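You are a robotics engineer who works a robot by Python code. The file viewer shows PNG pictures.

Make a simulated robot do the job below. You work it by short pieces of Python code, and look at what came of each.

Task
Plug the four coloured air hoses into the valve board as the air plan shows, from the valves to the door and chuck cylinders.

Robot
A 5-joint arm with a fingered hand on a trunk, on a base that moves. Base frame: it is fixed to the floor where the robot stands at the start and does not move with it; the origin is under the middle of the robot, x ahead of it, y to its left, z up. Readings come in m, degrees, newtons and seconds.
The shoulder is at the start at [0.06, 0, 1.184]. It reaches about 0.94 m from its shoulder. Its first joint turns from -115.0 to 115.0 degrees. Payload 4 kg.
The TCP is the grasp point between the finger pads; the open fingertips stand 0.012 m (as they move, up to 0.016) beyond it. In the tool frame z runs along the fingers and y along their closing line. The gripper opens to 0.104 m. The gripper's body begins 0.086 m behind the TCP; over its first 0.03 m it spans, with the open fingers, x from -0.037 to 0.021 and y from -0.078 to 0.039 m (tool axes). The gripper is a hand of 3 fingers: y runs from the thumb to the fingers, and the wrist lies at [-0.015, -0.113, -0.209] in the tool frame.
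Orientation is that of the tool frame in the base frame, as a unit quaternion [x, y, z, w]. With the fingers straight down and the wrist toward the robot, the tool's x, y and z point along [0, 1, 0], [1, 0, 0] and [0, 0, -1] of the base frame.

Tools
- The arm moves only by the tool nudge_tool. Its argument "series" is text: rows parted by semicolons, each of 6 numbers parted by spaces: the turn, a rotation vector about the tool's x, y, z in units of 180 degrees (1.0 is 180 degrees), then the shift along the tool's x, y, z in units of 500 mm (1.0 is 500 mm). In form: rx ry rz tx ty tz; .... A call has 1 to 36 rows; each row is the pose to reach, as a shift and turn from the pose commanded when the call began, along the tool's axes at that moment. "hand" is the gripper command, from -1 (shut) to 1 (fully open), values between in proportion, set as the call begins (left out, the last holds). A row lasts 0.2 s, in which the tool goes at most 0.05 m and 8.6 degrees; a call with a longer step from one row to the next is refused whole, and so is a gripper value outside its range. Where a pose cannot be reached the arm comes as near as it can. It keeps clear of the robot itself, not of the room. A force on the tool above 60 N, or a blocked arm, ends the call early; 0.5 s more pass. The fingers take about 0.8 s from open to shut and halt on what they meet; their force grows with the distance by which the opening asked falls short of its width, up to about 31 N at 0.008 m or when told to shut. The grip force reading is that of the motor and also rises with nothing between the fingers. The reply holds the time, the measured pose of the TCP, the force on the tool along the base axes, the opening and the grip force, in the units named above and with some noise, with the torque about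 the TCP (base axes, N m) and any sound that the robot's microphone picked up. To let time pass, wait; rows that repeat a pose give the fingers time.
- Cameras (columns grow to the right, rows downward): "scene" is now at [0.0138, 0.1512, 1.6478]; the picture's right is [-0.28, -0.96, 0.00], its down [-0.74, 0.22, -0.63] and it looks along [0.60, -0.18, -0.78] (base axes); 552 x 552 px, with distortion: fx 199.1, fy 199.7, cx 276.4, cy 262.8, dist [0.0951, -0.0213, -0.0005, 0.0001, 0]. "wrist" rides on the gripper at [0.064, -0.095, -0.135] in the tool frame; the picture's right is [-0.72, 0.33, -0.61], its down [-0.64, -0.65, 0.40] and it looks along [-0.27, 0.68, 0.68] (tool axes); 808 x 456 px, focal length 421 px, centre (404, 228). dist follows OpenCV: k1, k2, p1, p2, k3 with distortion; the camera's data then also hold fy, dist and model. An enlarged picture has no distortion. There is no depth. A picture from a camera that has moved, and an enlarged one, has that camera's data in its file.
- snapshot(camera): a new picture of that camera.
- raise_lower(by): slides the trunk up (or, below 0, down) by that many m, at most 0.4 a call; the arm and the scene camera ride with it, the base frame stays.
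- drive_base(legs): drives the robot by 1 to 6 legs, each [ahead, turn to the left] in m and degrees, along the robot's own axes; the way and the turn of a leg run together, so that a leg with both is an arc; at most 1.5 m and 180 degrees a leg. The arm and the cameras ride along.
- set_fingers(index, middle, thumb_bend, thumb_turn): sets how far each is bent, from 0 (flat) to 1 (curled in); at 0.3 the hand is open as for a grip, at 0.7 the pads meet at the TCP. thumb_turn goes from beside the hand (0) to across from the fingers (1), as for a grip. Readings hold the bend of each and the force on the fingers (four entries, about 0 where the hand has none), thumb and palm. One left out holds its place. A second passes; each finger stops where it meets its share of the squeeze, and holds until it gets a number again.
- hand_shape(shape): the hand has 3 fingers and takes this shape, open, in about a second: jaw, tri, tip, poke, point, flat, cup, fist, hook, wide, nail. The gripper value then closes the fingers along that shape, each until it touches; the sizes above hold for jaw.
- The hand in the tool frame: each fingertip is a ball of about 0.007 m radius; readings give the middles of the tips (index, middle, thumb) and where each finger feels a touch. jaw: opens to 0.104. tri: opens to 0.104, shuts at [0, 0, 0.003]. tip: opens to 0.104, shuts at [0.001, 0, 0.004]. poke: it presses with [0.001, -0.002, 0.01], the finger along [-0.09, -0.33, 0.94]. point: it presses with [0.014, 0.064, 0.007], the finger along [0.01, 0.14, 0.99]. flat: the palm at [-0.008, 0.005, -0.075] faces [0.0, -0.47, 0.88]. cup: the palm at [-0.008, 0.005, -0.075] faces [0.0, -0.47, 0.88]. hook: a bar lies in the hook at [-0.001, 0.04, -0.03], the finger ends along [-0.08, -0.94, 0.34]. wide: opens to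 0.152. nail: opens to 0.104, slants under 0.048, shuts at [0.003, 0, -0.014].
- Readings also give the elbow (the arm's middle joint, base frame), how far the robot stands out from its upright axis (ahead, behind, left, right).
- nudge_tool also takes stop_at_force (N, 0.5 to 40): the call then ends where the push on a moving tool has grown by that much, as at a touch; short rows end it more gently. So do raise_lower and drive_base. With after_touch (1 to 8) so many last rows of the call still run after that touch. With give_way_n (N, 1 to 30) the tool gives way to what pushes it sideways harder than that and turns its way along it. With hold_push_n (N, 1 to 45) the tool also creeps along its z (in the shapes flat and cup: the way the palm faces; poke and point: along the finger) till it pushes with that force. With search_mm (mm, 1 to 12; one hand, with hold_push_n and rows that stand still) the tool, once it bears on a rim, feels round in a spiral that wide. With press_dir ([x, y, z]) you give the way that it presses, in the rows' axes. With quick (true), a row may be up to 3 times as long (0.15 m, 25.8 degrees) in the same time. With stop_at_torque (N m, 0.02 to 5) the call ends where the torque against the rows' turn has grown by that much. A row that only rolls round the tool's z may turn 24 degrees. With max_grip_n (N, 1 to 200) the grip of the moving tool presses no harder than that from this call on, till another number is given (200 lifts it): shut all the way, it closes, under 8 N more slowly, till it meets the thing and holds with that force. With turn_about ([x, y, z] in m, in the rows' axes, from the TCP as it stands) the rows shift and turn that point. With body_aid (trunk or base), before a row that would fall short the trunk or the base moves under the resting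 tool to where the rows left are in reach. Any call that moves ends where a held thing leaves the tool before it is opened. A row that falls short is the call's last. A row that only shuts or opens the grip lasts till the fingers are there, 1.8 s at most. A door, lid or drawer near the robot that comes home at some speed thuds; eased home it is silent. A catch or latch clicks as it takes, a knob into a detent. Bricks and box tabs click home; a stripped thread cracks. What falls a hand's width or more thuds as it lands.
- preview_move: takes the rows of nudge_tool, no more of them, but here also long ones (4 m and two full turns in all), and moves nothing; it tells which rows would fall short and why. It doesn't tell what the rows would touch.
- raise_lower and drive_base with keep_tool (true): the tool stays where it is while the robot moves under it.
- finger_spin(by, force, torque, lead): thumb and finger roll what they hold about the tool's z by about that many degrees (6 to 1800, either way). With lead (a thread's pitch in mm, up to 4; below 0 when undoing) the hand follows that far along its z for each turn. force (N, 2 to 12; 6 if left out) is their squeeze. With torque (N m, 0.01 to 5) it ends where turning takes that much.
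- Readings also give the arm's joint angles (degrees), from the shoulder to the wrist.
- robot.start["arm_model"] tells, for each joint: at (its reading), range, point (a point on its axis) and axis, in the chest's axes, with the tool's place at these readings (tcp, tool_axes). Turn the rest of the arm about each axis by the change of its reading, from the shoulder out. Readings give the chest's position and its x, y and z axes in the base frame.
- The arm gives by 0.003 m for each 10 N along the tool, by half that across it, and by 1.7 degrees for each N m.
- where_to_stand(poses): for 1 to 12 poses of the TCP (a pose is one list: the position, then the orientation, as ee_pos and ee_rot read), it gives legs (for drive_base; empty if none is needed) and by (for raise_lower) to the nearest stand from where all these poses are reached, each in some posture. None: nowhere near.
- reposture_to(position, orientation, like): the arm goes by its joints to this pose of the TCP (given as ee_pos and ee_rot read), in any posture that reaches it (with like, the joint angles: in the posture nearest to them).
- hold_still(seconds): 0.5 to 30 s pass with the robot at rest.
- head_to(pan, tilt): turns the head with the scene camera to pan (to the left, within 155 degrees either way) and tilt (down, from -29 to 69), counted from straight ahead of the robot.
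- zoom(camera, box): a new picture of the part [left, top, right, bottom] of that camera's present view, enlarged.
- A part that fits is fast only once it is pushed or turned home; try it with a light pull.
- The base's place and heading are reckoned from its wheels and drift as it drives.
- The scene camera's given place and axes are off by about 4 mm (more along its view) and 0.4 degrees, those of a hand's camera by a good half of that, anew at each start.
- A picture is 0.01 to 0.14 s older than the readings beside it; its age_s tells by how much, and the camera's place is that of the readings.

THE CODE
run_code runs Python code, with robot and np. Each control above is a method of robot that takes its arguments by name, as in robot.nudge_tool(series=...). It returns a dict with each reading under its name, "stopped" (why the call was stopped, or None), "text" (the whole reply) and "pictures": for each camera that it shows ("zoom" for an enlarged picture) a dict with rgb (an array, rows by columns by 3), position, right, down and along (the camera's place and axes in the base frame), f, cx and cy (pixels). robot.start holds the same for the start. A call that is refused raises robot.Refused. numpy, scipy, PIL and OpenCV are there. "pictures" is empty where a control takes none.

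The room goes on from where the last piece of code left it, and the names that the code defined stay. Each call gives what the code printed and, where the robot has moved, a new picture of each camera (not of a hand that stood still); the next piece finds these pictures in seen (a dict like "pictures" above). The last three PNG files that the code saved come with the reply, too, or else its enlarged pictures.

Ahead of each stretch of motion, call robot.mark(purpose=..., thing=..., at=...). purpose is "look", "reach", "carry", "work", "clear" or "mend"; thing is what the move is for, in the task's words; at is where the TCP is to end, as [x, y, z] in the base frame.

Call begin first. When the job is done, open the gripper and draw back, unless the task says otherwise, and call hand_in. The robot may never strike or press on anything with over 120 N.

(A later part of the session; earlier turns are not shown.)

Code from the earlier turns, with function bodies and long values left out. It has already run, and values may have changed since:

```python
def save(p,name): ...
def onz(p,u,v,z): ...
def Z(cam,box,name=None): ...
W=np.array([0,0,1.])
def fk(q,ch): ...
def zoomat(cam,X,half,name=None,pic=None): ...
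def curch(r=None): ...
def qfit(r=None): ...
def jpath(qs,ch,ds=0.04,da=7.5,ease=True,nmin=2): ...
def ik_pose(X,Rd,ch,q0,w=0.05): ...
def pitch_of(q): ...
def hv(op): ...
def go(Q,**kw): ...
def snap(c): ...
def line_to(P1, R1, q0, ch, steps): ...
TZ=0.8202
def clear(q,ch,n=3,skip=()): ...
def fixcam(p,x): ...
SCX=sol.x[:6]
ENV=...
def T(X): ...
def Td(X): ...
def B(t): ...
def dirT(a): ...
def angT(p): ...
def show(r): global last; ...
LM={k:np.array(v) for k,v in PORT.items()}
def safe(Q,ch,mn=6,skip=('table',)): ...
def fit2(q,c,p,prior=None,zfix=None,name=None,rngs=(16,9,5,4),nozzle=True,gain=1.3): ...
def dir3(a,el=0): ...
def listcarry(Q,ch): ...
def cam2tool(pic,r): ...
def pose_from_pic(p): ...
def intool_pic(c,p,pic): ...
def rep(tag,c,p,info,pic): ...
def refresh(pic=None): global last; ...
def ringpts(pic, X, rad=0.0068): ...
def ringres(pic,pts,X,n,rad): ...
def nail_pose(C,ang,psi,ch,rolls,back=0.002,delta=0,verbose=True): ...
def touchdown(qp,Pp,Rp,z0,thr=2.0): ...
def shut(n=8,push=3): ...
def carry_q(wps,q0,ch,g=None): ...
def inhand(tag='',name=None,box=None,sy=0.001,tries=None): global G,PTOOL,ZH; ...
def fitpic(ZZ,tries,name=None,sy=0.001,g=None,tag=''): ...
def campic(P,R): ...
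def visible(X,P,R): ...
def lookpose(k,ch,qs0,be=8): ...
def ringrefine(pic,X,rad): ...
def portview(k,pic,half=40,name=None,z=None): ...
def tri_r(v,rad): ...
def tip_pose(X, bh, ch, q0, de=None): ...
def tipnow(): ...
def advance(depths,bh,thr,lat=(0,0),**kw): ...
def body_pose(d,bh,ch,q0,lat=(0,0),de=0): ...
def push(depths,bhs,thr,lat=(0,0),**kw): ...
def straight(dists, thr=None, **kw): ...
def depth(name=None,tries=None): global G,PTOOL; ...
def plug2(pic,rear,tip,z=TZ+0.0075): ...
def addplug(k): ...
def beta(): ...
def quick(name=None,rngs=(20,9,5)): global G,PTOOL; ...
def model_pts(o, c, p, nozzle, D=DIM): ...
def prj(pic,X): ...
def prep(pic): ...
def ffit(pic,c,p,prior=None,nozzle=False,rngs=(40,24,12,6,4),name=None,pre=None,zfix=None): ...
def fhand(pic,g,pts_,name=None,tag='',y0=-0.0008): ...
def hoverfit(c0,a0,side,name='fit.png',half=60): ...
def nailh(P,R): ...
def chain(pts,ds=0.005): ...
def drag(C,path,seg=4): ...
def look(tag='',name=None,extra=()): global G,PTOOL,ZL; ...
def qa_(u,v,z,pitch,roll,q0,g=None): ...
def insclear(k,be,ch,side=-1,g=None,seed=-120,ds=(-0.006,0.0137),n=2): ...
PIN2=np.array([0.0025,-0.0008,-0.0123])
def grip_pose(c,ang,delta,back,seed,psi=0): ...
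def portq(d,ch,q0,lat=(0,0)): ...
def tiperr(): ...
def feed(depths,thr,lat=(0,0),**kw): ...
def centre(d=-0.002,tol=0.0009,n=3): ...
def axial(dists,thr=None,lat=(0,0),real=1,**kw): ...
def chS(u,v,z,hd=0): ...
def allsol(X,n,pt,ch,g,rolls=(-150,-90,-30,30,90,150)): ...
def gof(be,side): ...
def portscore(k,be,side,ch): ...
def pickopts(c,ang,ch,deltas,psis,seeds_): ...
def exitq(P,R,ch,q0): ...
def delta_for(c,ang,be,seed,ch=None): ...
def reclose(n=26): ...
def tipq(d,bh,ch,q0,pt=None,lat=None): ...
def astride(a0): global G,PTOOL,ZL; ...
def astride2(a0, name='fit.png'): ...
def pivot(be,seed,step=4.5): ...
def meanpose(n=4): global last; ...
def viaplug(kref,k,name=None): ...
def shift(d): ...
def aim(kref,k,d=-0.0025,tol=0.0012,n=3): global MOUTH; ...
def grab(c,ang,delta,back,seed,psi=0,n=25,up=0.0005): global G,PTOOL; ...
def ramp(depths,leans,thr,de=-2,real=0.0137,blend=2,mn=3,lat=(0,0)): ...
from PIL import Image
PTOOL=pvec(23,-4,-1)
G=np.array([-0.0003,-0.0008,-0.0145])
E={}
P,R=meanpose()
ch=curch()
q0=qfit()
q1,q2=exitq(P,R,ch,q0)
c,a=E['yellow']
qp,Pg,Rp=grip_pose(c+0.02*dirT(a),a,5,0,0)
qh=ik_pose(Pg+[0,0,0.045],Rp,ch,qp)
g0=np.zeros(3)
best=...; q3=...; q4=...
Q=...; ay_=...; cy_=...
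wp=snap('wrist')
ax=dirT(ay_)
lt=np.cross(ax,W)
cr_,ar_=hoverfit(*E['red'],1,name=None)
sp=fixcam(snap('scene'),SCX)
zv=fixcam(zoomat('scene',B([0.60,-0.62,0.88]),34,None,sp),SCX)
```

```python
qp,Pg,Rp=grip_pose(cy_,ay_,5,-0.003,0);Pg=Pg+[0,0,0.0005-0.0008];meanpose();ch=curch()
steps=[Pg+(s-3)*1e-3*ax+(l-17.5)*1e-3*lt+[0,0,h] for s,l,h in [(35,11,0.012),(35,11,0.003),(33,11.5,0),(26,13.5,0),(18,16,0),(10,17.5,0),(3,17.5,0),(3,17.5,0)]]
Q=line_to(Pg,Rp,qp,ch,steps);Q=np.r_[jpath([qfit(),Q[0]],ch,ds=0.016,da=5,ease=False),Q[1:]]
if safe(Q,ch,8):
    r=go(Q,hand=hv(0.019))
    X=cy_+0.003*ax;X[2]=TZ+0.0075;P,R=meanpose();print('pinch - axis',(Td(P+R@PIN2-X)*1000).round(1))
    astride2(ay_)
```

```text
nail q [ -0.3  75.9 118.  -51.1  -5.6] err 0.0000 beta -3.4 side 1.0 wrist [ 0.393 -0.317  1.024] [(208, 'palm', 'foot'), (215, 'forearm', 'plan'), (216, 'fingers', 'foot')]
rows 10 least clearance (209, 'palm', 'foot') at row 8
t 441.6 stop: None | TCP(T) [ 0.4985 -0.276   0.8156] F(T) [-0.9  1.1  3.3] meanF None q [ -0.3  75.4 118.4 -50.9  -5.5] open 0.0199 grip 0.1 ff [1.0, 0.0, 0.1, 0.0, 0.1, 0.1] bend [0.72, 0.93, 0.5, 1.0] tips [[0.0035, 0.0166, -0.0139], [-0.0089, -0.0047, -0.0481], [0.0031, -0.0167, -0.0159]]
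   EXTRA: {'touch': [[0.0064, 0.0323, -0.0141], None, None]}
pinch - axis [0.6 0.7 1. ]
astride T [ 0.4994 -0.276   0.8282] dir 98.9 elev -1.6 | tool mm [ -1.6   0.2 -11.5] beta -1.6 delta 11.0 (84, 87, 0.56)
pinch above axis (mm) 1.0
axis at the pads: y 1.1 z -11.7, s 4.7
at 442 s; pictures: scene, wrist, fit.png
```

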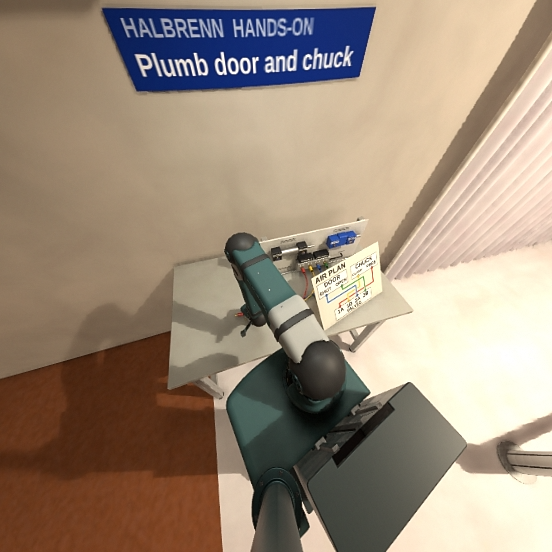

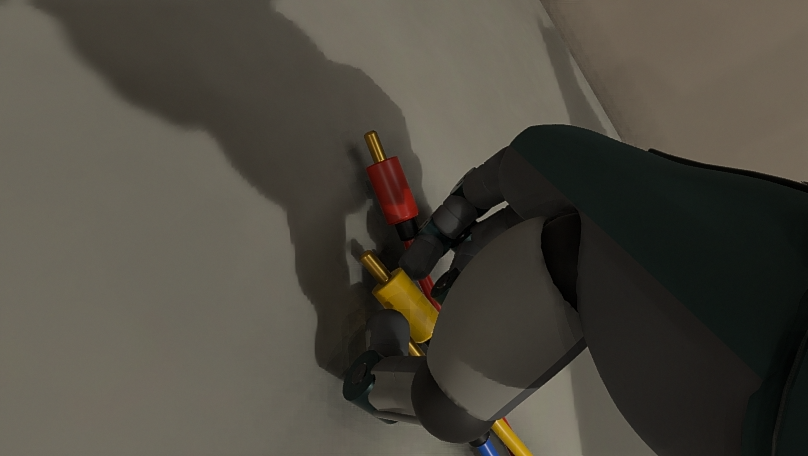

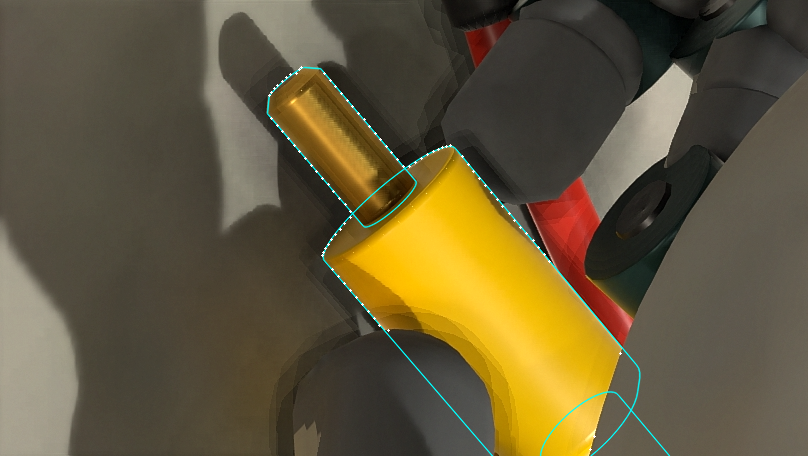

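```python
r=robot.nudge_tool(series='0 0 0 0 0 0; 0 0 0 0 0 0',hand=-1,max_grip_n=25);show(r)
G[1]=-0.001;look('gripped','fit.png',extra=[(0,0),(0,5)])
P,R=meanpose();ch=curch();q0=qfit();c0=T(P+R@G)
qa=qa_(c0[0]+0.003,c0[1],TZ+0.028,pitch_of(q0),q0[4],q0)
qb=qa_(0.545,-0.284,TZ+0.034,57,12,qa)
qc=qa_(0.586,-0.303,TZ+0.020,61,27,qb)
qd=qa_(0.588,-0.304,TZ+0.0115,61,28,qc)
Q=jpath([q0,qa,qb,qc,qd],ch,ds=0.016,da=6)
listcarry(Q,ch)
```

```text
t 443.1 stop: None | TCP(T) [ 0.4988 -0.2761  0.8159] F(T) [0.3 1.  3.3] meanF [0.42 1.19 3.51] q [ -0.2  75.3 118.4 -51.   -5.5] open 0.0092 grip 24.9 ff [22.3, 0.1, 0.0, 0.0, 22.8, 0.0] bend [0.74, 0.98, 0.5, 1.0] tips [[0.0034, 0.0106, -0.0141], [-0.0086, -0.0033, -0.0541], [0.0023, -0.0128, -0.0145]]
   EXTRA: {'touch': [[0.0025, 0.0068, -0.0106], None, [0.0005, -0.0076, -0.0128]]}
gripped T [ 0.4991 -0.276   0.8294] dir 102.4 elev -6.5 | tool mm [ -1.4  -0.2 -12.4] beta 3.2 delta 7.4 (75, 78, 0.33)
[ -0.  74. 119. -51.  -5.] plug [ 0.499 -0.276  0.835] dir 102 el -6 tip u 0.494 [(10, 'fingers', 'table'), (59, 'palm', 'table')]
[ -0.  72. 121. -50.  -5.] plug [ 0.501 -0.276  0.847] dir 102 el -6 tip u 0.495 [(21, 'fingers', 'table'), (70, 'palm', 'table')]
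[  0.  71. 120. -47.  -2.] plug [ 0.514 -0.277  0.853] dir 99 el -4 tip u 0.509 [(27, 'fingers', 'table'), (77, 'palm', 'table')]
[  1.  70. 118. -43.   3.] plug [ 0.524 -0.278  0.854] dir 94 el -2 tip u 0.522 [(28, 'fingers', 'table'), (77, 'palm', 'table')]
[  2.  70. 116. -40.   8.] plug [ 0.535 -0.281  0.855] dir 89 el 1 tip u 0.535 [(29, 'fingers', 'table'), (76, 'palm', 'table')]
[  3.  70. 114. -37.  12.] plug [ 0.546 -0.284  0.854] dir 84 el 3 tip u 0.549 [(28, 'fingers', 'table'), (74, 'palm', 'table')]
[  5.  70. 112. -33.  17.] plug [ 0.556 -0.29   0.851] dir 79 el 5 tip u 0.561 [(25, 'fingers', 'table'), (69, 'palm', 'table')]
[  6.  70. 110. -30.  21.] plug [ 0.566 -0.296  0.847] dir 74 el 6 tip u 0.573 [(21, 'fingers', 'table'), (63, 'palm', 'table')]
[  7.  71. 107. -27.  26.] plug [ 0.578 -0.302  0.842] dir 69 el 7 tip u 0.588 [(16, 'fingers', 'table'), (56, 'palm', 'table')]
[  7.  73. 105. -26.  27.] plug [ 0.588 -0.303  0.838] dir 67 el 8 tip u 0.599 [(11, 'fingers', 'table'), (51, 'palm', 'table')]
[  7.  74. 104. -27.  28.] plug [ 0.588 -0.304  0.832] dir 66 el 9 tip u 0.599 [(5, 'fingers', 'table'), (45, 'palm', 'table')]
at 443 s; pictures: scene, wrist, fit.png
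```

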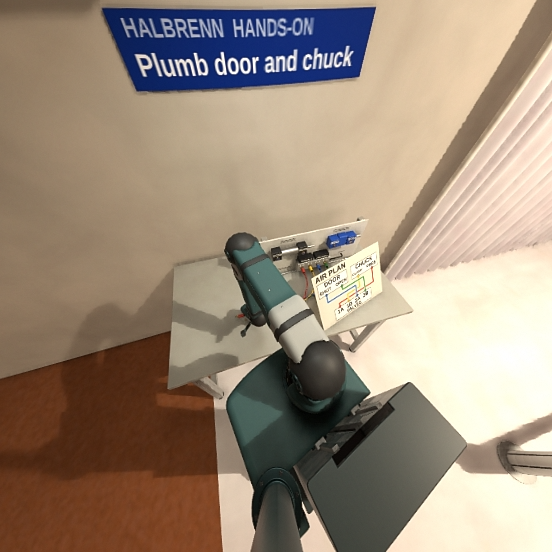

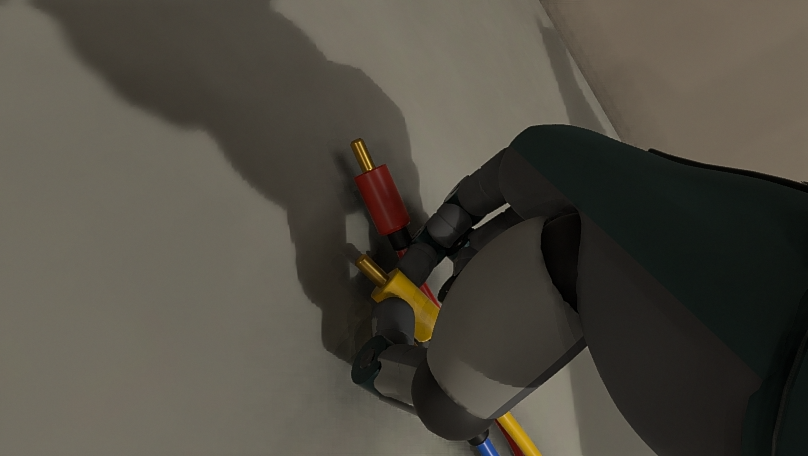

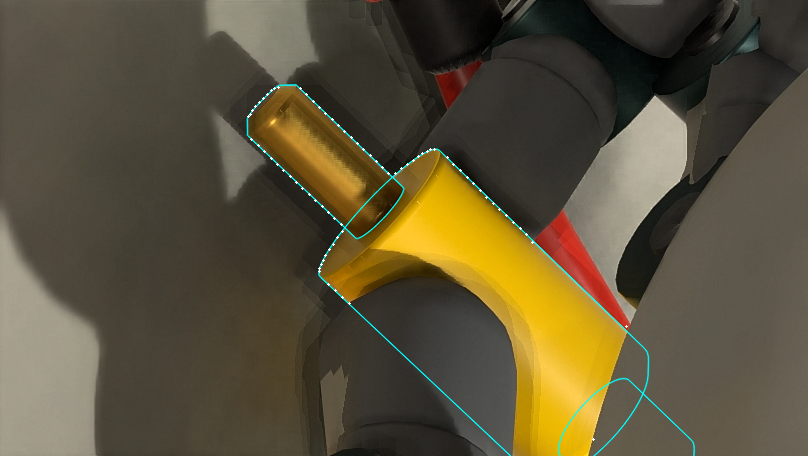

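```python
qd=qa_(0.588,-0.304,TZ+0.0100,61,28,qc)
Q=np.vstack([jpath([q0,qa,qb,qc,qd],ch,ds=0.016,da=6),qd])
robot.mark(purpose='carry',thing='free end of the yellow hose across the red hose',at=fk(qd,ch)[0].tolist())
r=go(Q)
look('down','fit.png')
sp=fixcam(snap('scene'),SCX);zv=fixcam(zoomat('scene',B([0.52,-0.34,0.83]),40,None,sp),SCX);save(zv,'z.png')
```

```text
t 445.8 stop: None | TCP(T) [ 0.5867 -0.3007  0.8173] F(T) [-0.4  0.4  1.2] meanF None q [  7.6  74.  103.5 -26.2  27.8] open 0.0081 grip 11.1 ff [10.6, 0.1, 0.1, 0.1, 11.2, 0.0] bend [0.74, 1.0, 0.5, 1.0] tips [[0.0038, 0.011, -0.0128], [-0.0089, -0.002, -0.0591], [0.0032, -0.0131, -0.0152]]
   EXTRA: {'touch': [[0.0051, 0.0067, -0.0119], None, [0.0019, -0.0076, -0.0142]]}
down T [ 0.5886 -0.3039  0.8287] dir 72.8 elev 5.7 | tool mm [ -1.2   0.1 -11.7] beta 7.1 delta 1.5 (88, 96, 0.41)
at 446 s; pictures: scene, wrist, fit.png, z.png
```

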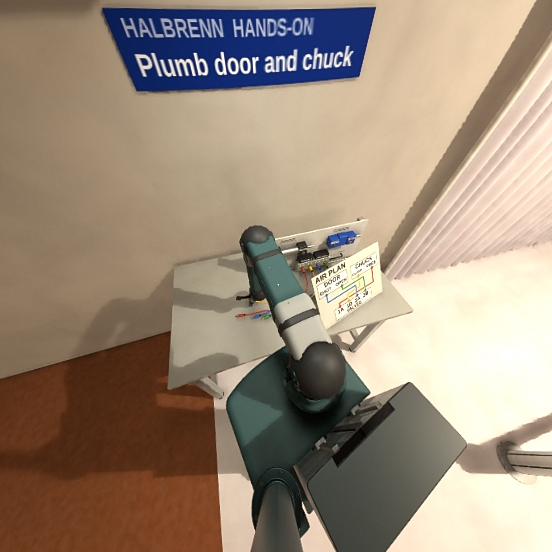

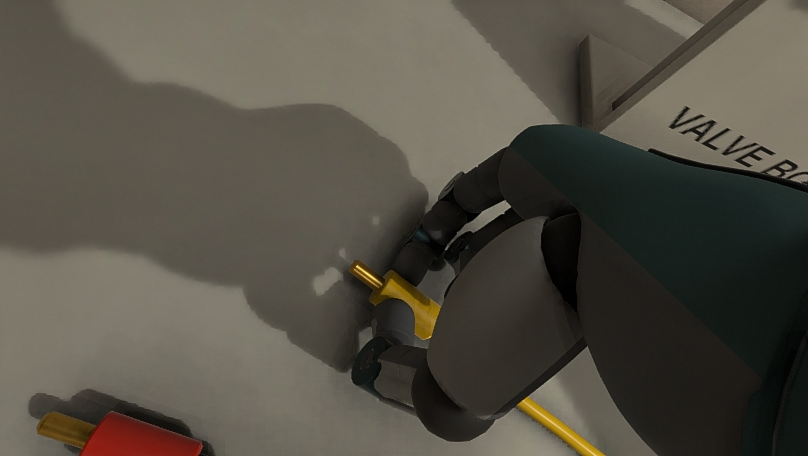

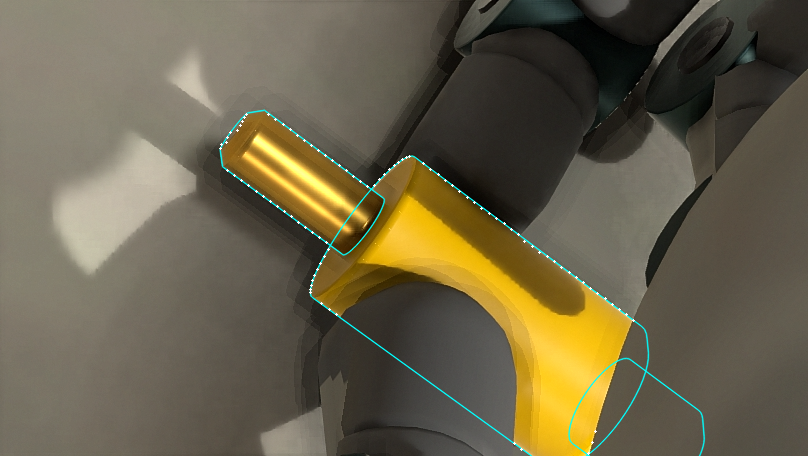

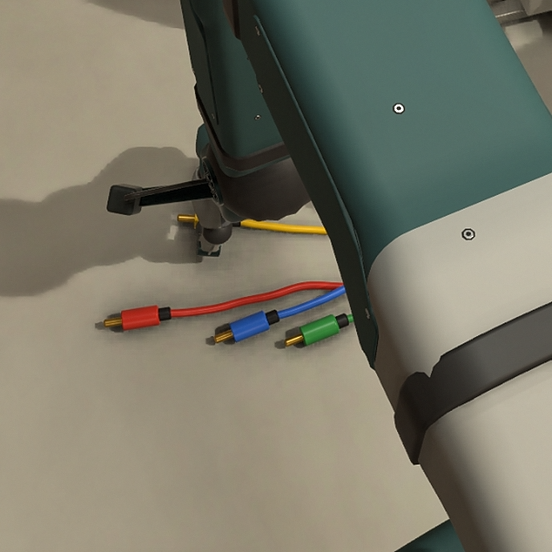

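```python
for k,a,b in [('red',(171,313),(104,324)),('blue',(278,316),(216,338)),('green',(348,320),(287,343))]:
    c,a_,L=plug2(zv,a,b);E[k]=(c,a_);print(k,T(c).round(3),round(a_),round(L,4))
for px in [(200,310),(250,299),(300,286),(340,285)]: print('red hose',T(onz(zv,*px,TZ+0.004)).round(3))
for px in [(250,225),(320,230)]: print('yellow hose',T(onz(zv,*px,TZ+0.004)).round(3))
P,R=meanpose();ch=curch();q0=qfit();E['yellow']=(P+R@G,angT(R@PTOOL))
c,a=E['blue']
qp,Pg,Rp=grip_pose(c,a,5,0,0);qh=ik_pose(Pg+[0,0,0.035],Rp,ch,qp)
q1=ik_pose(P+[0,0,0.004],R,ch,q0);q2=ik_pose(P+[0,0,0.028],R,ch,q0);q3=qa_(0.535,-0.308,TZ+0.045,56,8,q2)
Q=np.vstack([q0,jpath([q0,q1,q2,q3,qh],ch,ds=0.025,da=7)])
if safe(Q,ch,8):
    robot.mark(purpose='reach',thing='free end of the blue hose, to lay it across the red hose',at=Pg.tolist())
    r=go(Q,hand=hv(0.019))
    cb_,ab_=hoverfit(c,a,1)
```

```text
red [ 0.519 -0.237  0.828] 84 0.0499
blue [ 0.49  -0.315  0.828] 95 0.0483
green [ 0.471 -0.364  0.828] 96 0.0483
red hose [ 0.514 -0.28   0.824]
red hose [ 0.512 -0.318  0.824]
red hose [ 0.512 -0.357  0.824]
red hose [ 0.504 -0.387  0.824]
yellow hose [ 0.574 -0.332  0.824]
yellow hose [ 0.554 -0.384  0.824]
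nail q [  5.8  76.5 120.4 -53.9  -0.2] err 0.0000 beta -0.1 side 1.0 wrist [ 0.382 -0.35   1.023] [(185, 'forearm', 'plan'), (191, 'palm', 'foot'), (191, 'wrist', 'plan')]
rows 10 least clearance (101, 'palm', 'foot') at row 0
t 448.8 stop: None | TCP(T) [ 0.4913 -0.3189  0.8519] F(T) [ 0.4 -0.1 -0.3] meanF None q [  6.   69.8 125.8 -52.6  -0.6] open 0.0199 grip 0.1 ff [0.0, 0.0, 0.0, 0.0, 0.0, 0.0] bend [0.72, 0.93, 0.5, 1.0] tips [[0.0011, 0.0171, -0.0142], [-0.009, -0.0037, -0.0483], [0.0022, -0.018, -0.016]]
plug [ 0.4923 -0.3126  0.8277] dir 96.8 (90, 97, 0.41)
at 449 s; pictures: scene, wrist, fit.png
```

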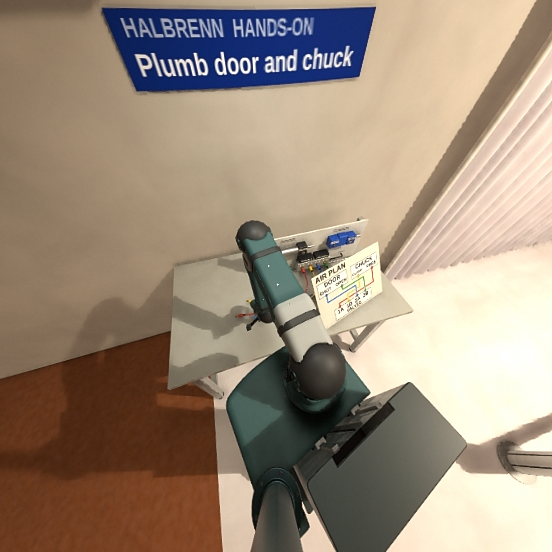

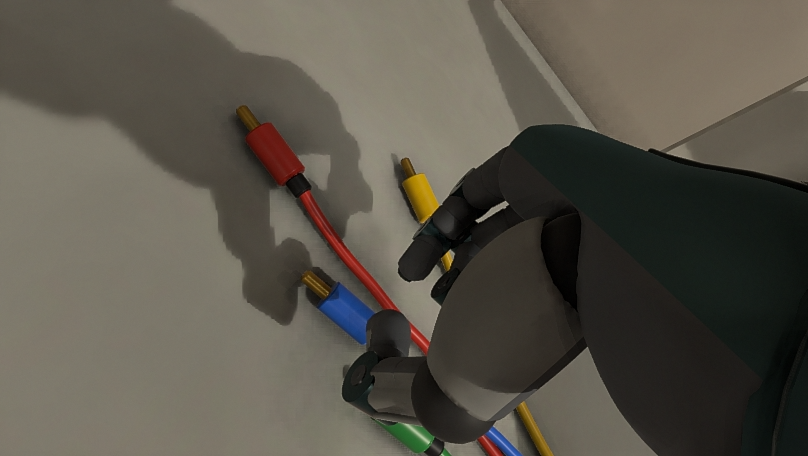

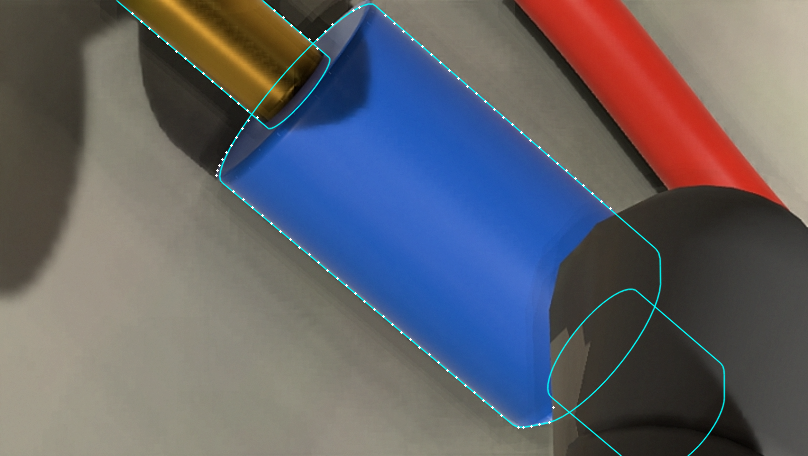

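```python
wp=snap('wrist');ax=dirT(ab_);lt=np.cross(ax,W)
for px in [(330,235),(355,266),(380,297),(392,310),(420,340)]:
    X=onz(wp,*px,TZ+0.0035);print('s %.1f lat %.1f'%((X-cb_)@ax*1000,(X-cb_)@lt*1000))
qp,Pg,Rp=grip_pose(cb_,ab_,6,0.0,0);Pg=Pg+[0,0,0.0003-0.0008];meanpose();ch=curch()
steps=[Pg+s*1e-3*ax+(l-17.5)*1e-3*lt+[0,0,h] for s,l,h in [(4,14.8,0.011),(4,14.8,0.004),(3,15.3,0.0005),(0,17.5,0),(0,17.5,0)]]
Q=line_to(Pg,Rp,qp,ch,steps);Q=np.r_[jpath([qfit(),Q[0]],ch,ds=0.014,da=5,ease=False),Q[1:]]
if safe(Q,ch,8):
    r=go(Q)
    X=cb_.copy();X[2]=TZ+0.0075;P,R=meanpose();print('pinch - axis',(Td(P+R@PIN2-X)*1000).round(1))
    astride2(ab_)
```

```text
s 28.6 lat 28.5
s 9.4 lat 24.7
s -10.1 lat 20.7
s -19.1 lat 19.7
s -40.6 lat 17.3
nail q [  5.3  76.3 120.  -53.4  -3.6] err 0.0000 beta -2.2 side 1.0 wrist [ 0.385 -0.347  1.023] [(187, 'forearm', 'plan'), (191, 'palm', 'foot'), (192, 'fingers', 'foot')]
rows 6 least clearance (187, 'forearm', 'plan') at row 4
t 450.5 stop: None | TCP(T) [ 0.4937 -0.3158  0.8163] F(T) [-0.1  0.8  2. ] meanF None q [  5.3  75.9 120.4 -53.6  -3.7] open 0.02 grip 0.2 ff [0.0, 0.1, 0.0, 0.1, 0.0, 0.0] bend [0.72, 0.93, 0.5, 1.0] tips [[0.003, 0.0167, -0.014], [-0.009, -0.0037, -0.0483], [0.0022, -0.018, -0.016]]
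pinch - axis [-1.4  1.5  0.7]
astride T [ 0.4905 -0.311   0.8282] dir 97.3 elev -0.8 | tool mm [  2.7  -1.2 -12.2] beta -1.4 delta 5.7 (99, 119, 0.49)
pinch above axis (mm) 0.7
axis at the pads: y -1.1 z -12.2, s 0.3
at 450 s; pictures: scene, wrist, fit.png
```

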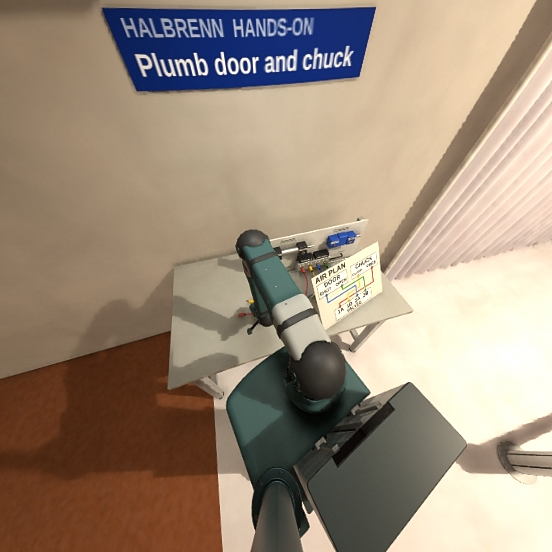

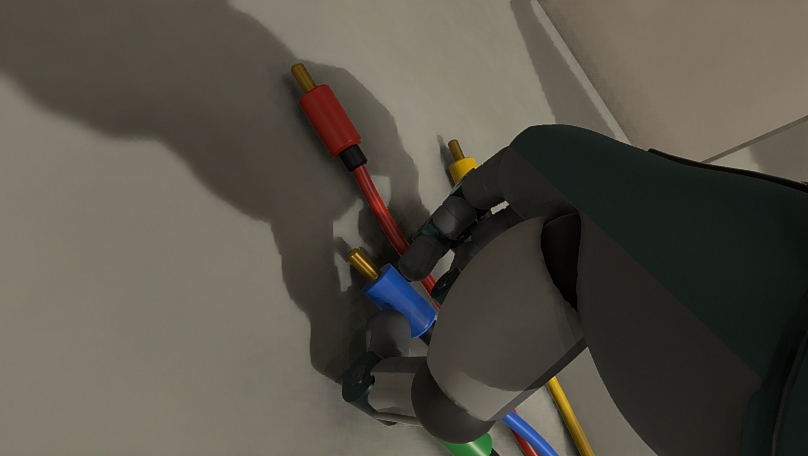

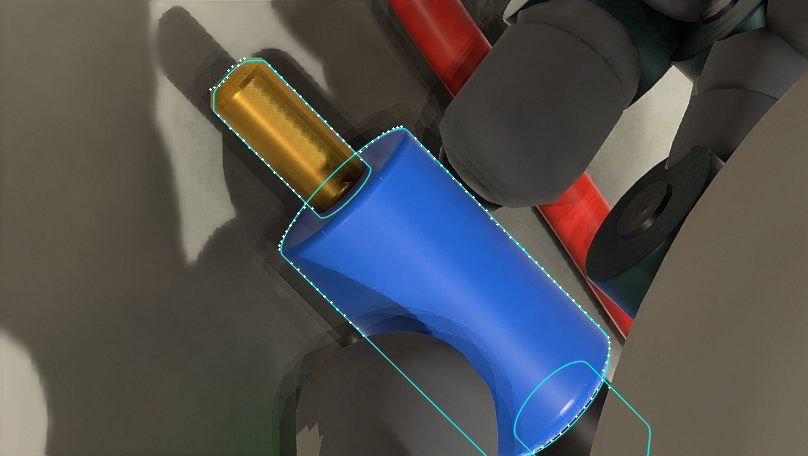

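```python
wp=snap('wrist');yt=T(onz(wp,452,141,TZ+0.0075));print('yellow tip',yt,'yellow hose',T(onz(wp,560,395,TZ+0.003)),T(onz(wp,585,445,TZ+0.003)))
r=robot.nudge_tool(series='0 0 0 0 0 0; 0 0 0 0 0 0',hand=-1,max_grip_n=25);show(r)
look('gripped',None,extra=[(0,0),(3,5)])
P,R=meanpose();ch=curch();q0=qfit();c0=T(P+R@G)
ub=min(0.545,yt[0]-0.048)
qa=qa_(c0[0]+0.002,c0[1],TZ+0.028,pitch_of(q0),q0[4],q0)
qb=qa_((c0[0]+ub)/2,-0.313,TZ+0.034,55,6,qa)
qc=qa_(ub,-0.317,TZ+0.022,57,16,qb)
qd=qa_(ub,-0.317,TZ+0.0098,57,17,qc)
Q=np.vstack([jpath([q0,qa,qb,qc,qd],ch,ds=0.016,da=6),qd])
if last['grasp_force']>8 and ub>0.532 and safe(Q,ch,8):
    robot.mark(purpose='carry',thing='free end of the blue hose across the red hose',at=fk(qd,ch)[0].tolist())
    r=go(Q);look('down','fit.png')
```

```text
yellow tip [ 0.5951 -0.277   0.8277] yellow hose [ 0.5404 -0.4132  0.8232] [ 0.5321 -0.4392  0.8232]
t 452.0 stop: None | TCP(T) [ 0.4938 -0.3159  0.8163] F(T) [-0.1 -0.7  2.8] meanF [ 0.81 -0.35  2.98] q [  5.3  75.9 120.4 -53.6  -3.6] open 0.0094 grip 25.8 ff [21.2, 0.0, 0.0, 0.1, 22.4, 0.0] bend [0.74, 0.98, 0.5, 1.0] tips [[0.0035, 0.0114, -0.0141], [-0.0092, -0.0037, -0.0554], [0.0043, -0.0122, -0.0164]]
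   EXTRA: {'touch': [[0.0032, 0.0072, -0.0128], None, [0.0023, -0.0076, -0.0142]]}
gripped T [ 0.4908 -0.3101  0.8304] dir 101.5 elev -4.0 | tool mm [  3.6  -0.7 -14.4] beta 1.9 delta 1.3 (95, 112, 0.69)
rows 9 least clearance (132, 'fingers', 'foot') at row 6
t 453.9 stop: None | TCP(T) [ 0.5453 -0.3188  0.8147] F(T) [-0.3  1.2  2.2] meanF None q [  8.5  74.4 112.1 -39.4  16.9] open 0.0088 grip 25.2 ff [21.6, 0.0, 0.0, 0.0, 22.4, 0.0] bend [0.74, 1.0, 0.5, 1.0] tips [[0.0035, 0.0114, -0.0141], [-0.01, -0.004, -0.0584], [0.0043, -0.0122, -0.0164]]
   EXTRA: {'touch': [[0.004, 0.007, -0.0128], None, [0.0016, -0.0063, -0.0142]]}
down T [ 0.5467 -0.3171  0.8286] dir 83.6 elev 6.8 | tool mm [  3.4  -0.4 -13.8] beta 2.4 delta -0.8 (105, 124, 0.78)
at 454 s; pictures: scene, wrist, fit.png
```

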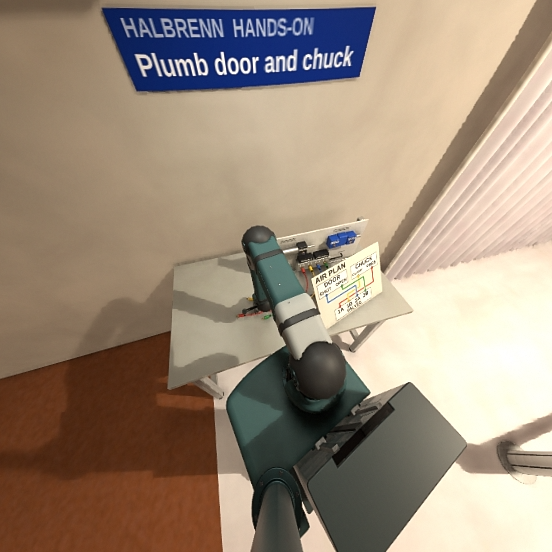

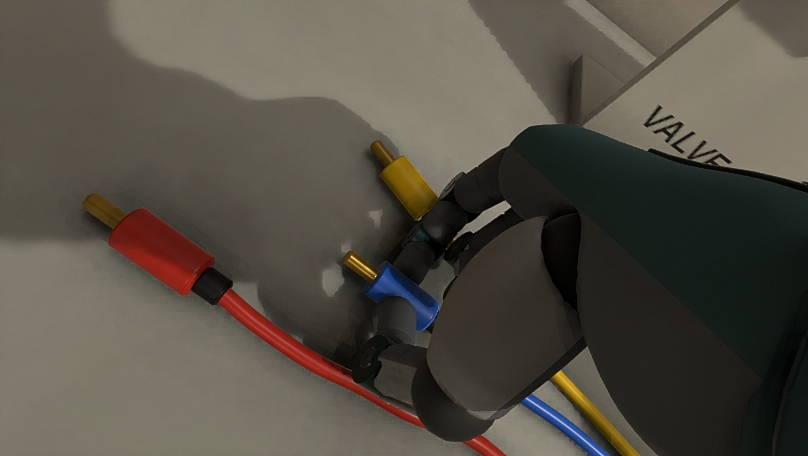

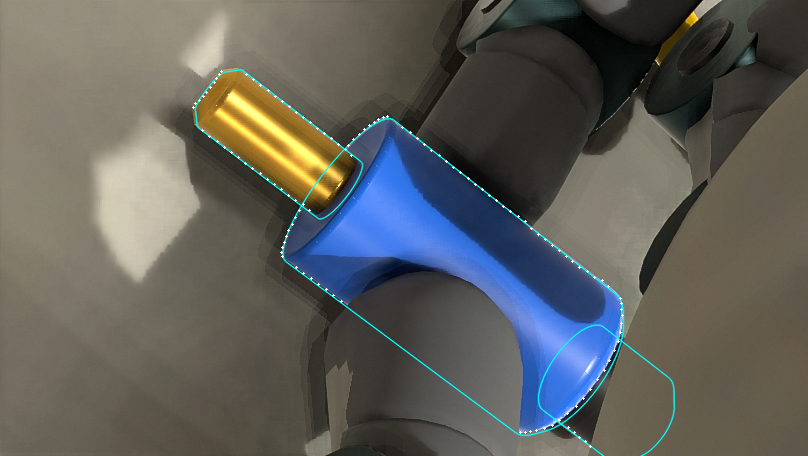

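```python
P,R=meanpose();E['blue']=(P+R@G,angT(R@PTOOL))
cr_,ar_=hoverfit(*E['red'],1,name='fit.png',half=90);E['red']=(cr_,ar_)
for k in ENV: print(k,np.round(ENV[k][0],3),np.round(ENV[k][1],3))
sv=ENV.pop('FREEport')
import time;t0=time.time()
for sh in [(0.114,-0.395,1.33),(0.114,-0.55,1.33),(0.114,-0.65,1.33),(0.114,-0.75,1.33)]:
    print(sh,[(be,)+portscore('FREE',be,1,chS(*sh)) for be in (-8,0,6,12,20)])
ENV['FREEport']=sv;print(time.time()-t0)
```

```text
plug [ 0.5223 -0.238   0.8272] dir 80.0 (137, 158, 0.41)
board [ 0.724 -1.     0.82 ] [ 0.76  -0.4    1.111]
foot [ 0.705 -1.     0.82 ] [ 0.8   -0.4    0.832]
SHUTblk [ 0.683 -0.504  1.   ] [ 0.73  -0.457  1.057]
OPENblk [ 0.683 -0.644  1.   ] [ 0.73  -0.597  1.057]
barrel [ 0.688 -0.6    1.01 ] [ 0.73  -0.5    1.047]
rod [ 0.7   -0.695  1.023] [ 0.71  -0.64   1.034]
CLAMPblk [ 0.683 -0.925  1.   ] [ 0.73  -0.777  1.057]
manifold [ 0.683 -0.8    0.864] [ 0.73  -0.6    0.924]
valves [ 0.69 -0.79  0.92] [ 0.73  -0.61   0.951]
table [ 0.3  -1.02  0.79] [0.96 0.09 0.82]
plug2B [ 0.637 -0.783  0.879] [ 0.673 -0.768  0.894]
plug2A [ 0.637 -0.735  0.879] [ 0.673 -0.72   0.894]
OPENport [ 0.673 -0.63   1.011] [ 0.685 -0.612  1.029]
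SHUTport [ 0.673 -0.49   1.011] [ 0.685 -0.472  1.029]
CLAMPport [ 0.673 -0.809  1.011] [ 0.685 -0.791  1.029]
FREEport [ 0.673 -0.909  1.011] [ 0.685 -0.891  1.029]
wall [ 0.965 -1.5    0.   ] [1.1 0.8 2.5]
bfoot [ 0.72 -0.43  0.82] [ 0.85  -0.4    0.835]
plug1B [ 0.637 -0.687  0.879] [ 0.673 -0.672  0.894]
plug1A [ 0.637 -0.639  0.879] [ 0.673 -0.624  0.894]
(0.114, -0.395, 1.33) [(-8, -999), (0, -999), (6, -999), (12, -999), (20, -9, 'palm/plan', 66, 54)]
(0.114, -0.55, 1.33) [(-8, 10, 'fing/CLAMPb', 97, 48), (0, 13, 'palm/plan', 89, 54), (6, 5, 'palm/plan', 84, 57), (12, -1, 'palm/plan', 78, 60), (20, -7, 'palm/plan', 70, 64)]
(0.114, -0.65, 1.33) [(-8, 10, 'fing/CLAMPb', 97, 56), (0, 13, 'palm/plan', 89, 61), (6, 5, 'palm/plan', 84, 65), (12, -1, 'palm/plan', 79, 68), (20, -6, 'palm/plan', 71, 73)]
(0.114, -0.75, 1.33) [(-8, 10, 'fing/CLAMPb', 96, 65), (0, 13, 'palm/plan', 89, 70), (6, 6, 'palm/plan', 84, 74), (12, 0, 'palm/plan', 79, 78), (20, -6, 'palm/plan', 73, 82)]
2.5387988090515137
at 454 s; pictures: fit.png
```

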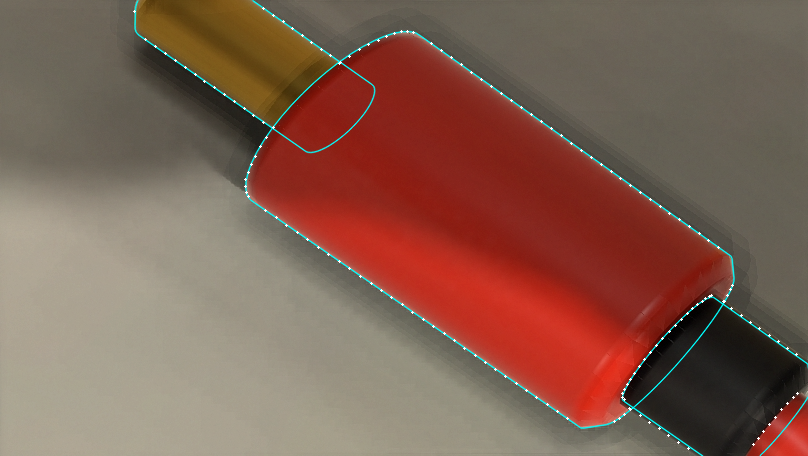

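```python
print(last['stands out'],last['robot x, y, heading'],robot.start['stands out'])
print({k:v for k,v in robot.start.items() if k not in('pictures','text','arm_model')})
sp=fixcam(snap('scene'),SCX);Image.fromarray(sp['rgb']).resize((1104,1104),Image.LANCZOS).save('s.png')
Rc,pc=curch()
print('cam in chest',Rc.T@(sp['position']-pc))
for nm,px in [('left corner',(227.5,402)),('right corner',(370,392)),('front',(295,342)),('rear left',(253,485)),('screen1',(410,383)),('screen2',(467,444)),('screen3',(295,465))]:
    print(nm,[(z,(Rc.T@(onz(sp,*px,z)-pc))[:2].round(2).tolist()) for z in (0.3,0.8,1.0,1.2,1.4)])
import glob;print(sorted(glob.glob('*.png')));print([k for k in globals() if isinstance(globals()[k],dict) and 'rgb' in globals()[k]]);print(LM)
```

```text
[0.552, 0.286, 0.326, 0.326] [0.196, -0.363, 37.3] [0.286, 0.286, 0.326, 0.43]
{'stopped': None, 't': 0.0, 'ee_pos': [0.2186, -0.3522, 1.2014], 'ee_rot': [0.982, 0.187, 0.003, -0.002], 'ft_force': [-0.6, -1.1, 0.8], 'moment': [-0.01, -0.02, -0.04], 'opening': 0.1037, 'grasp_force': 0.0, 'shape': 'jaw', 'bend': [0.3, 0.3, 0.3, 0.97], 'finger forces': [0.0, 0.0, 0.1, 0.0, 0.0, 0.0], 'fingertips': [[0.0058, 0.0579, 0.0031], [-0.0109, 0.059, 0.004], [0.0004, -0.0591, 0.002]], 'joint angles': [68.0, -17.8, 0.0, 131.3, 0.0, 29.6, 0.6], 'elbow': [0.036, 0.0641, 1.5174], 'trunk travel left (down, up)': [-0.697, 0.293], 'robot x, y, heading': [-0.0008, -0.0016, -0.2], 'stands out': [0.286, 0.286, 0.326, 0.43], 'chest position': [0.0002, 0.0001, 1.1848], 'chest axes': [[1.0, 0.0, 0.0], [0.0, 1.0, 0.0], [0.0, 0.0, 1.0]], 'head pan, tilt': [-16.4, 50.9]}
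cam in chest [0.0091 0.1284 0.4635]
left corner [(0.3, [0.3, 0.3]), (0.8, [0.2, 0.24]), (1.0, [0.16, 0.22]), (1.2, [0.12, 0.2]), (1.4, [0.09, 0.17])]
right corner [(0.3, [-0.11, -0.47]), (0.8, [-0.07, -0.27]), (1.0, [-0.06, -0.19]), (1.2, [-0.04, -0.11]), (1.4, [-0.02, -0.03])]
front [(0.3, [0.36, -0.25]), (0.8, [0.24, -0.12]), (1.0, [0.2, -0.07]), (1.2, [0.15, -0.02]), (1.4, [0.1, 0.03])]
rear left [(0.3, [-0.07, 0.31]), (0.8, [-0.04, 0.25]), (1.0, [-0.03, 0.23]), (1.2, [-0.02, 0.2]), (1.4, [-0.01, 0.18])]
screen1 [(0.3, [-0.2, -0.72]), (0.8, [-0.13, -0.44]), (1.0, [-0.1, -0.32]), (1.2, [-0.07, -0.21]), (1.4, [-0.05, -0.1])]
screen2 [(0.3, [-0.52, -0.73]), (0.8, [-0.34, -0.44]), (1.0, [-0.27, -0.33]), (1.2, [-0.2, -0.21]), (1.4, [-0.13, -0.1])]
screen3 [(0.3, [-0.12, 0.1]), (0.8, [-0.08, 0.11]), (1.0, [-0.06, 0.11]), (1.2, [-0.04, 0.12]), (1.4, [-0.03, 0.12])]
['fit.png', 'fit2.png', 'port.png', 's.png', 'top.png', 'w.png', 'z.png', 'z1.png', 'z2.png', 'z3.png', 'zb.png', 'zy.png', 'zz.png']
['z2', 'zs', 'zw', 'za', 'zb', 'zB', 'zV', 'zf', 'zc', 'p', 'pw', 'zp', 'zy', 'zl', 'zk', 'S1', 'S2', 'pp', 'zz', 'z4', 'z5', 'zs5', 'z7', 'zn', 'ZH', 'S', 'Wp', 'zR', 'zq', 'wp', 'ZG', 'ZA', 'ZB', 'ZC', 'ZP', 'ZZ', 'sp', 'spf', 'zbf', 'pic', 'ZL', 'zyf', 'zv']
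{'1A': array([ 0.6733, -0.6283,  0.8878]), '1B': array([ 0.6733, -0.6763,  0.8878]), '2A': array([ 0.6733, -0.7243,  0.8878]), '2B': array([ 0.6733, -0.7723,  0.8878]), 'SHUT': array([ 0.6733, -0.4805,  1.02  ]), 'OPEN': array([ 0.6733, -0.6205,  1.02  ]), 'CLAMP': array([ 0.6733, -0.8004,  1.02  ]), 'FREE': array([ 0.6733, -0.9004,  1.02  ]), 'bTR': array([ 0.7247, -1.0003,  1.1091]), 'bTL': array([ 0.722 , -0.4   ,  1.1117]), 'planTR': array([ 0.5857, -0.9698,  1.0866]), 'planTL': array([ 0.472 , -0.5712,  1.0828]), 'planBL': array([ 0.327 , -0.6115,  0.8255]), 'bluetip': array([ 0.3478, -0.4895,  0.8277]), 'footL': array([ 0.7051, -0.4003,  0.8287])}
at 454 s; pictures: s.png
```

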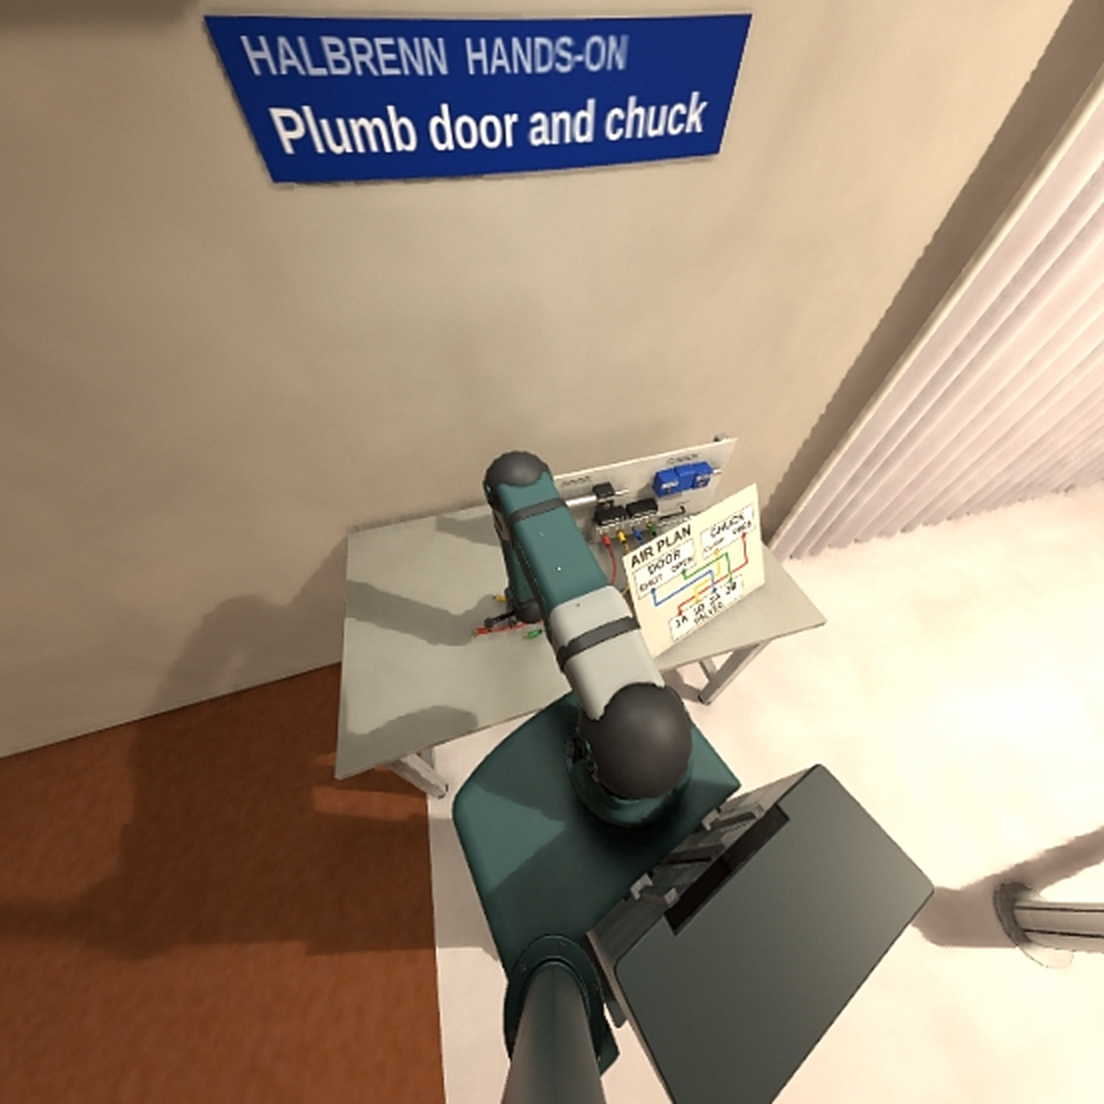

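```python
P,R=meanpose();ch=curch();q0=qfit();c,a=E['red']
qp,Pg,Rp=grip_pose(c,a,7,0,0);qh=ik_pose(Pg+[0,0,0.03],Rp,ch,qp)
q1=ik_pose(P+[0,0,0.004],R,ch,q0);q2=ik_pose(P+[0,0,0.026],R,ch,q0);q3=qa_(0.532,-0.275,TZ+0.045,53,22,q2)
Q=np.vstack([q0,jpath([q0,q1,q2,q3,qh],ch,ds=0.025,da=7)])
if safe(Q,ch,8):
    robot.mark(purpose='reach',thing='free end of the red hose',at=Pg.tolist())
    r=go(Q,hand=hv(0.022))
    cr_,ar_=hoverfit(c,a,1)
```

```text
nail q [ -2.2  77.8 113.6 -51.4  25.9] err 0.0000 beta 16.3 side 1.0 wrist [ 0.406 -0.303  1.01 ] [(193, 'palm', 'foot'), (202, 'fingers', 'foot'), (203, 'palm', 'board')]
rows 8 least clearance (131, 'fingers', 'foot') at row 0
t 456.7 stop: None | TCP(T) [ 0.5241 -0.237   0.8457] F(T) [ 0.1 -0.4  0.5] meanF None q [ -2.1  72.1 118.2 -50.1  25.6] open 0.0227 grip 0.0 ff [0.1, 0.1, 0.0, 0.0, 0.1, 0.0] bend [0.72, 0.93, 0.5, 1.0] tips [[0.0028, 0.0184, -0.0139], [-0.0096, -0.004, -0.0478], [0.0029, -0.0193, -0.0154]]
plug [ 0.5216 -0.2376  0.8277] dir 80.1 (73, 81, 0.33)
at 457 s; pictures: scene, wrist, fit.png
```

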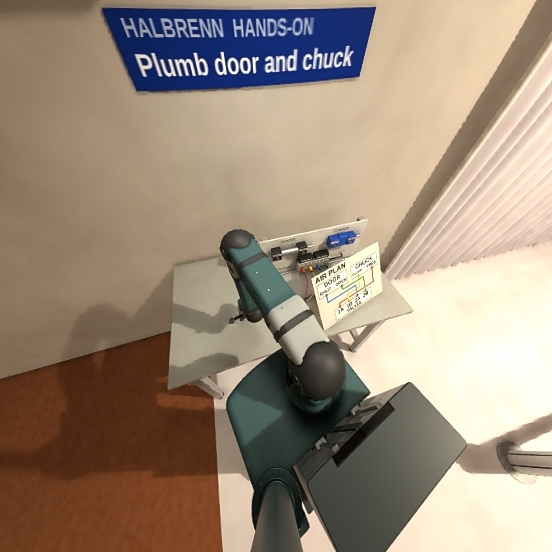

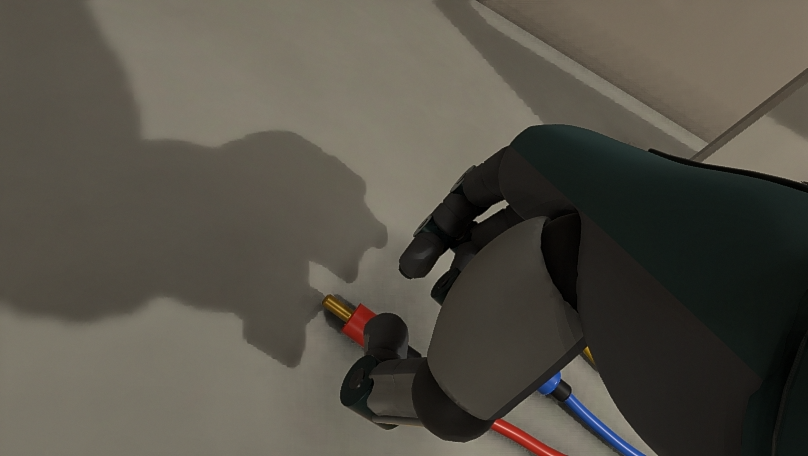

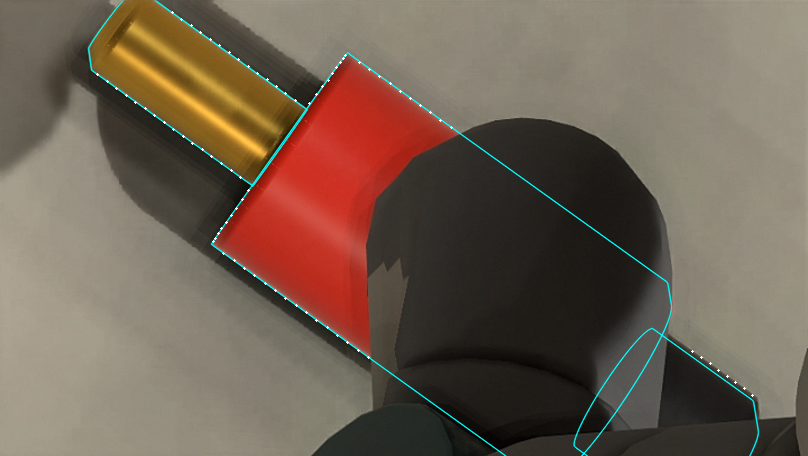

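```python
def descend(c,a,delta,back,seed,up=0.0003):
    qp,Pg,Rp=grip_pose(c,a,delta,back,seed);Pg=Pg+[0,0,up-0.0008];meanpose();ch=curch()
    Q=line_to(Pg,Rp,qp,ch,[Pg+[0,0,z] for z in (0.008,0.002,0,0)]);Q=np.r_[jpath([qfit(),Q[0]],ch,ds=0.013,da=5,ease=False),Q[1:]]
    if not safe(Q,ch,8): return None
    r=go(Q);X=c-back*dirT(a);X[2]=TZ+0.0075;P,R=meanpose();print('pinch - axis',(Td(P+R@PIN2-X)*1000).round(1))
    astride2(a);return r
r=descend(cr_,ar_,7,0.002,20)
```

```text
nail q [ -2.   77.8 113.8 -51.5  25.5] err 0.0000 beta 16.0 side 1.0 wrist [ 0.405 -0.304  1.01 ] [(193, 'palm', 'foot'), (202, 'fingers', 'foot'), (203, 'palm', 'board')]
rows 5 least clearance (193, 'palm', 'foot') at row 2
t 457.8 stop: None | TCP(T) [ 0.5217 -0.2405  0.8147] F(T) [-0.6 -0.4  0.7] meanF None q [ -1.8  77.4 114.3 -51.4  25.4] open 0.0227 grip 0.1 ff [0.0, 0.1, 0.0, 0.0, 0.1, 0.0] bend [0.72, 0.93, 0.5, 1.0] tips [[0.0028, 0.0184, -0.0139], [-0.0096, -0.004, -0.0478], [0.0029, -0.0193, -0.0154]]
pinch - axis [ 0.9 -0.7  0.7]
astride T [ 0.5232 -0.2381  0.8284] dir 80.8 elev 1.0 | tool mm [  4.7   0.2 -11.7] beta 15.0 delta 6.1 (106, 121, 0.53)
pinch above axis (mm) 0.7
axis at the pads: y 0.0 z -12.2, s -1.7
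at 458 s; pictures: scene, wrist, fit.png
```

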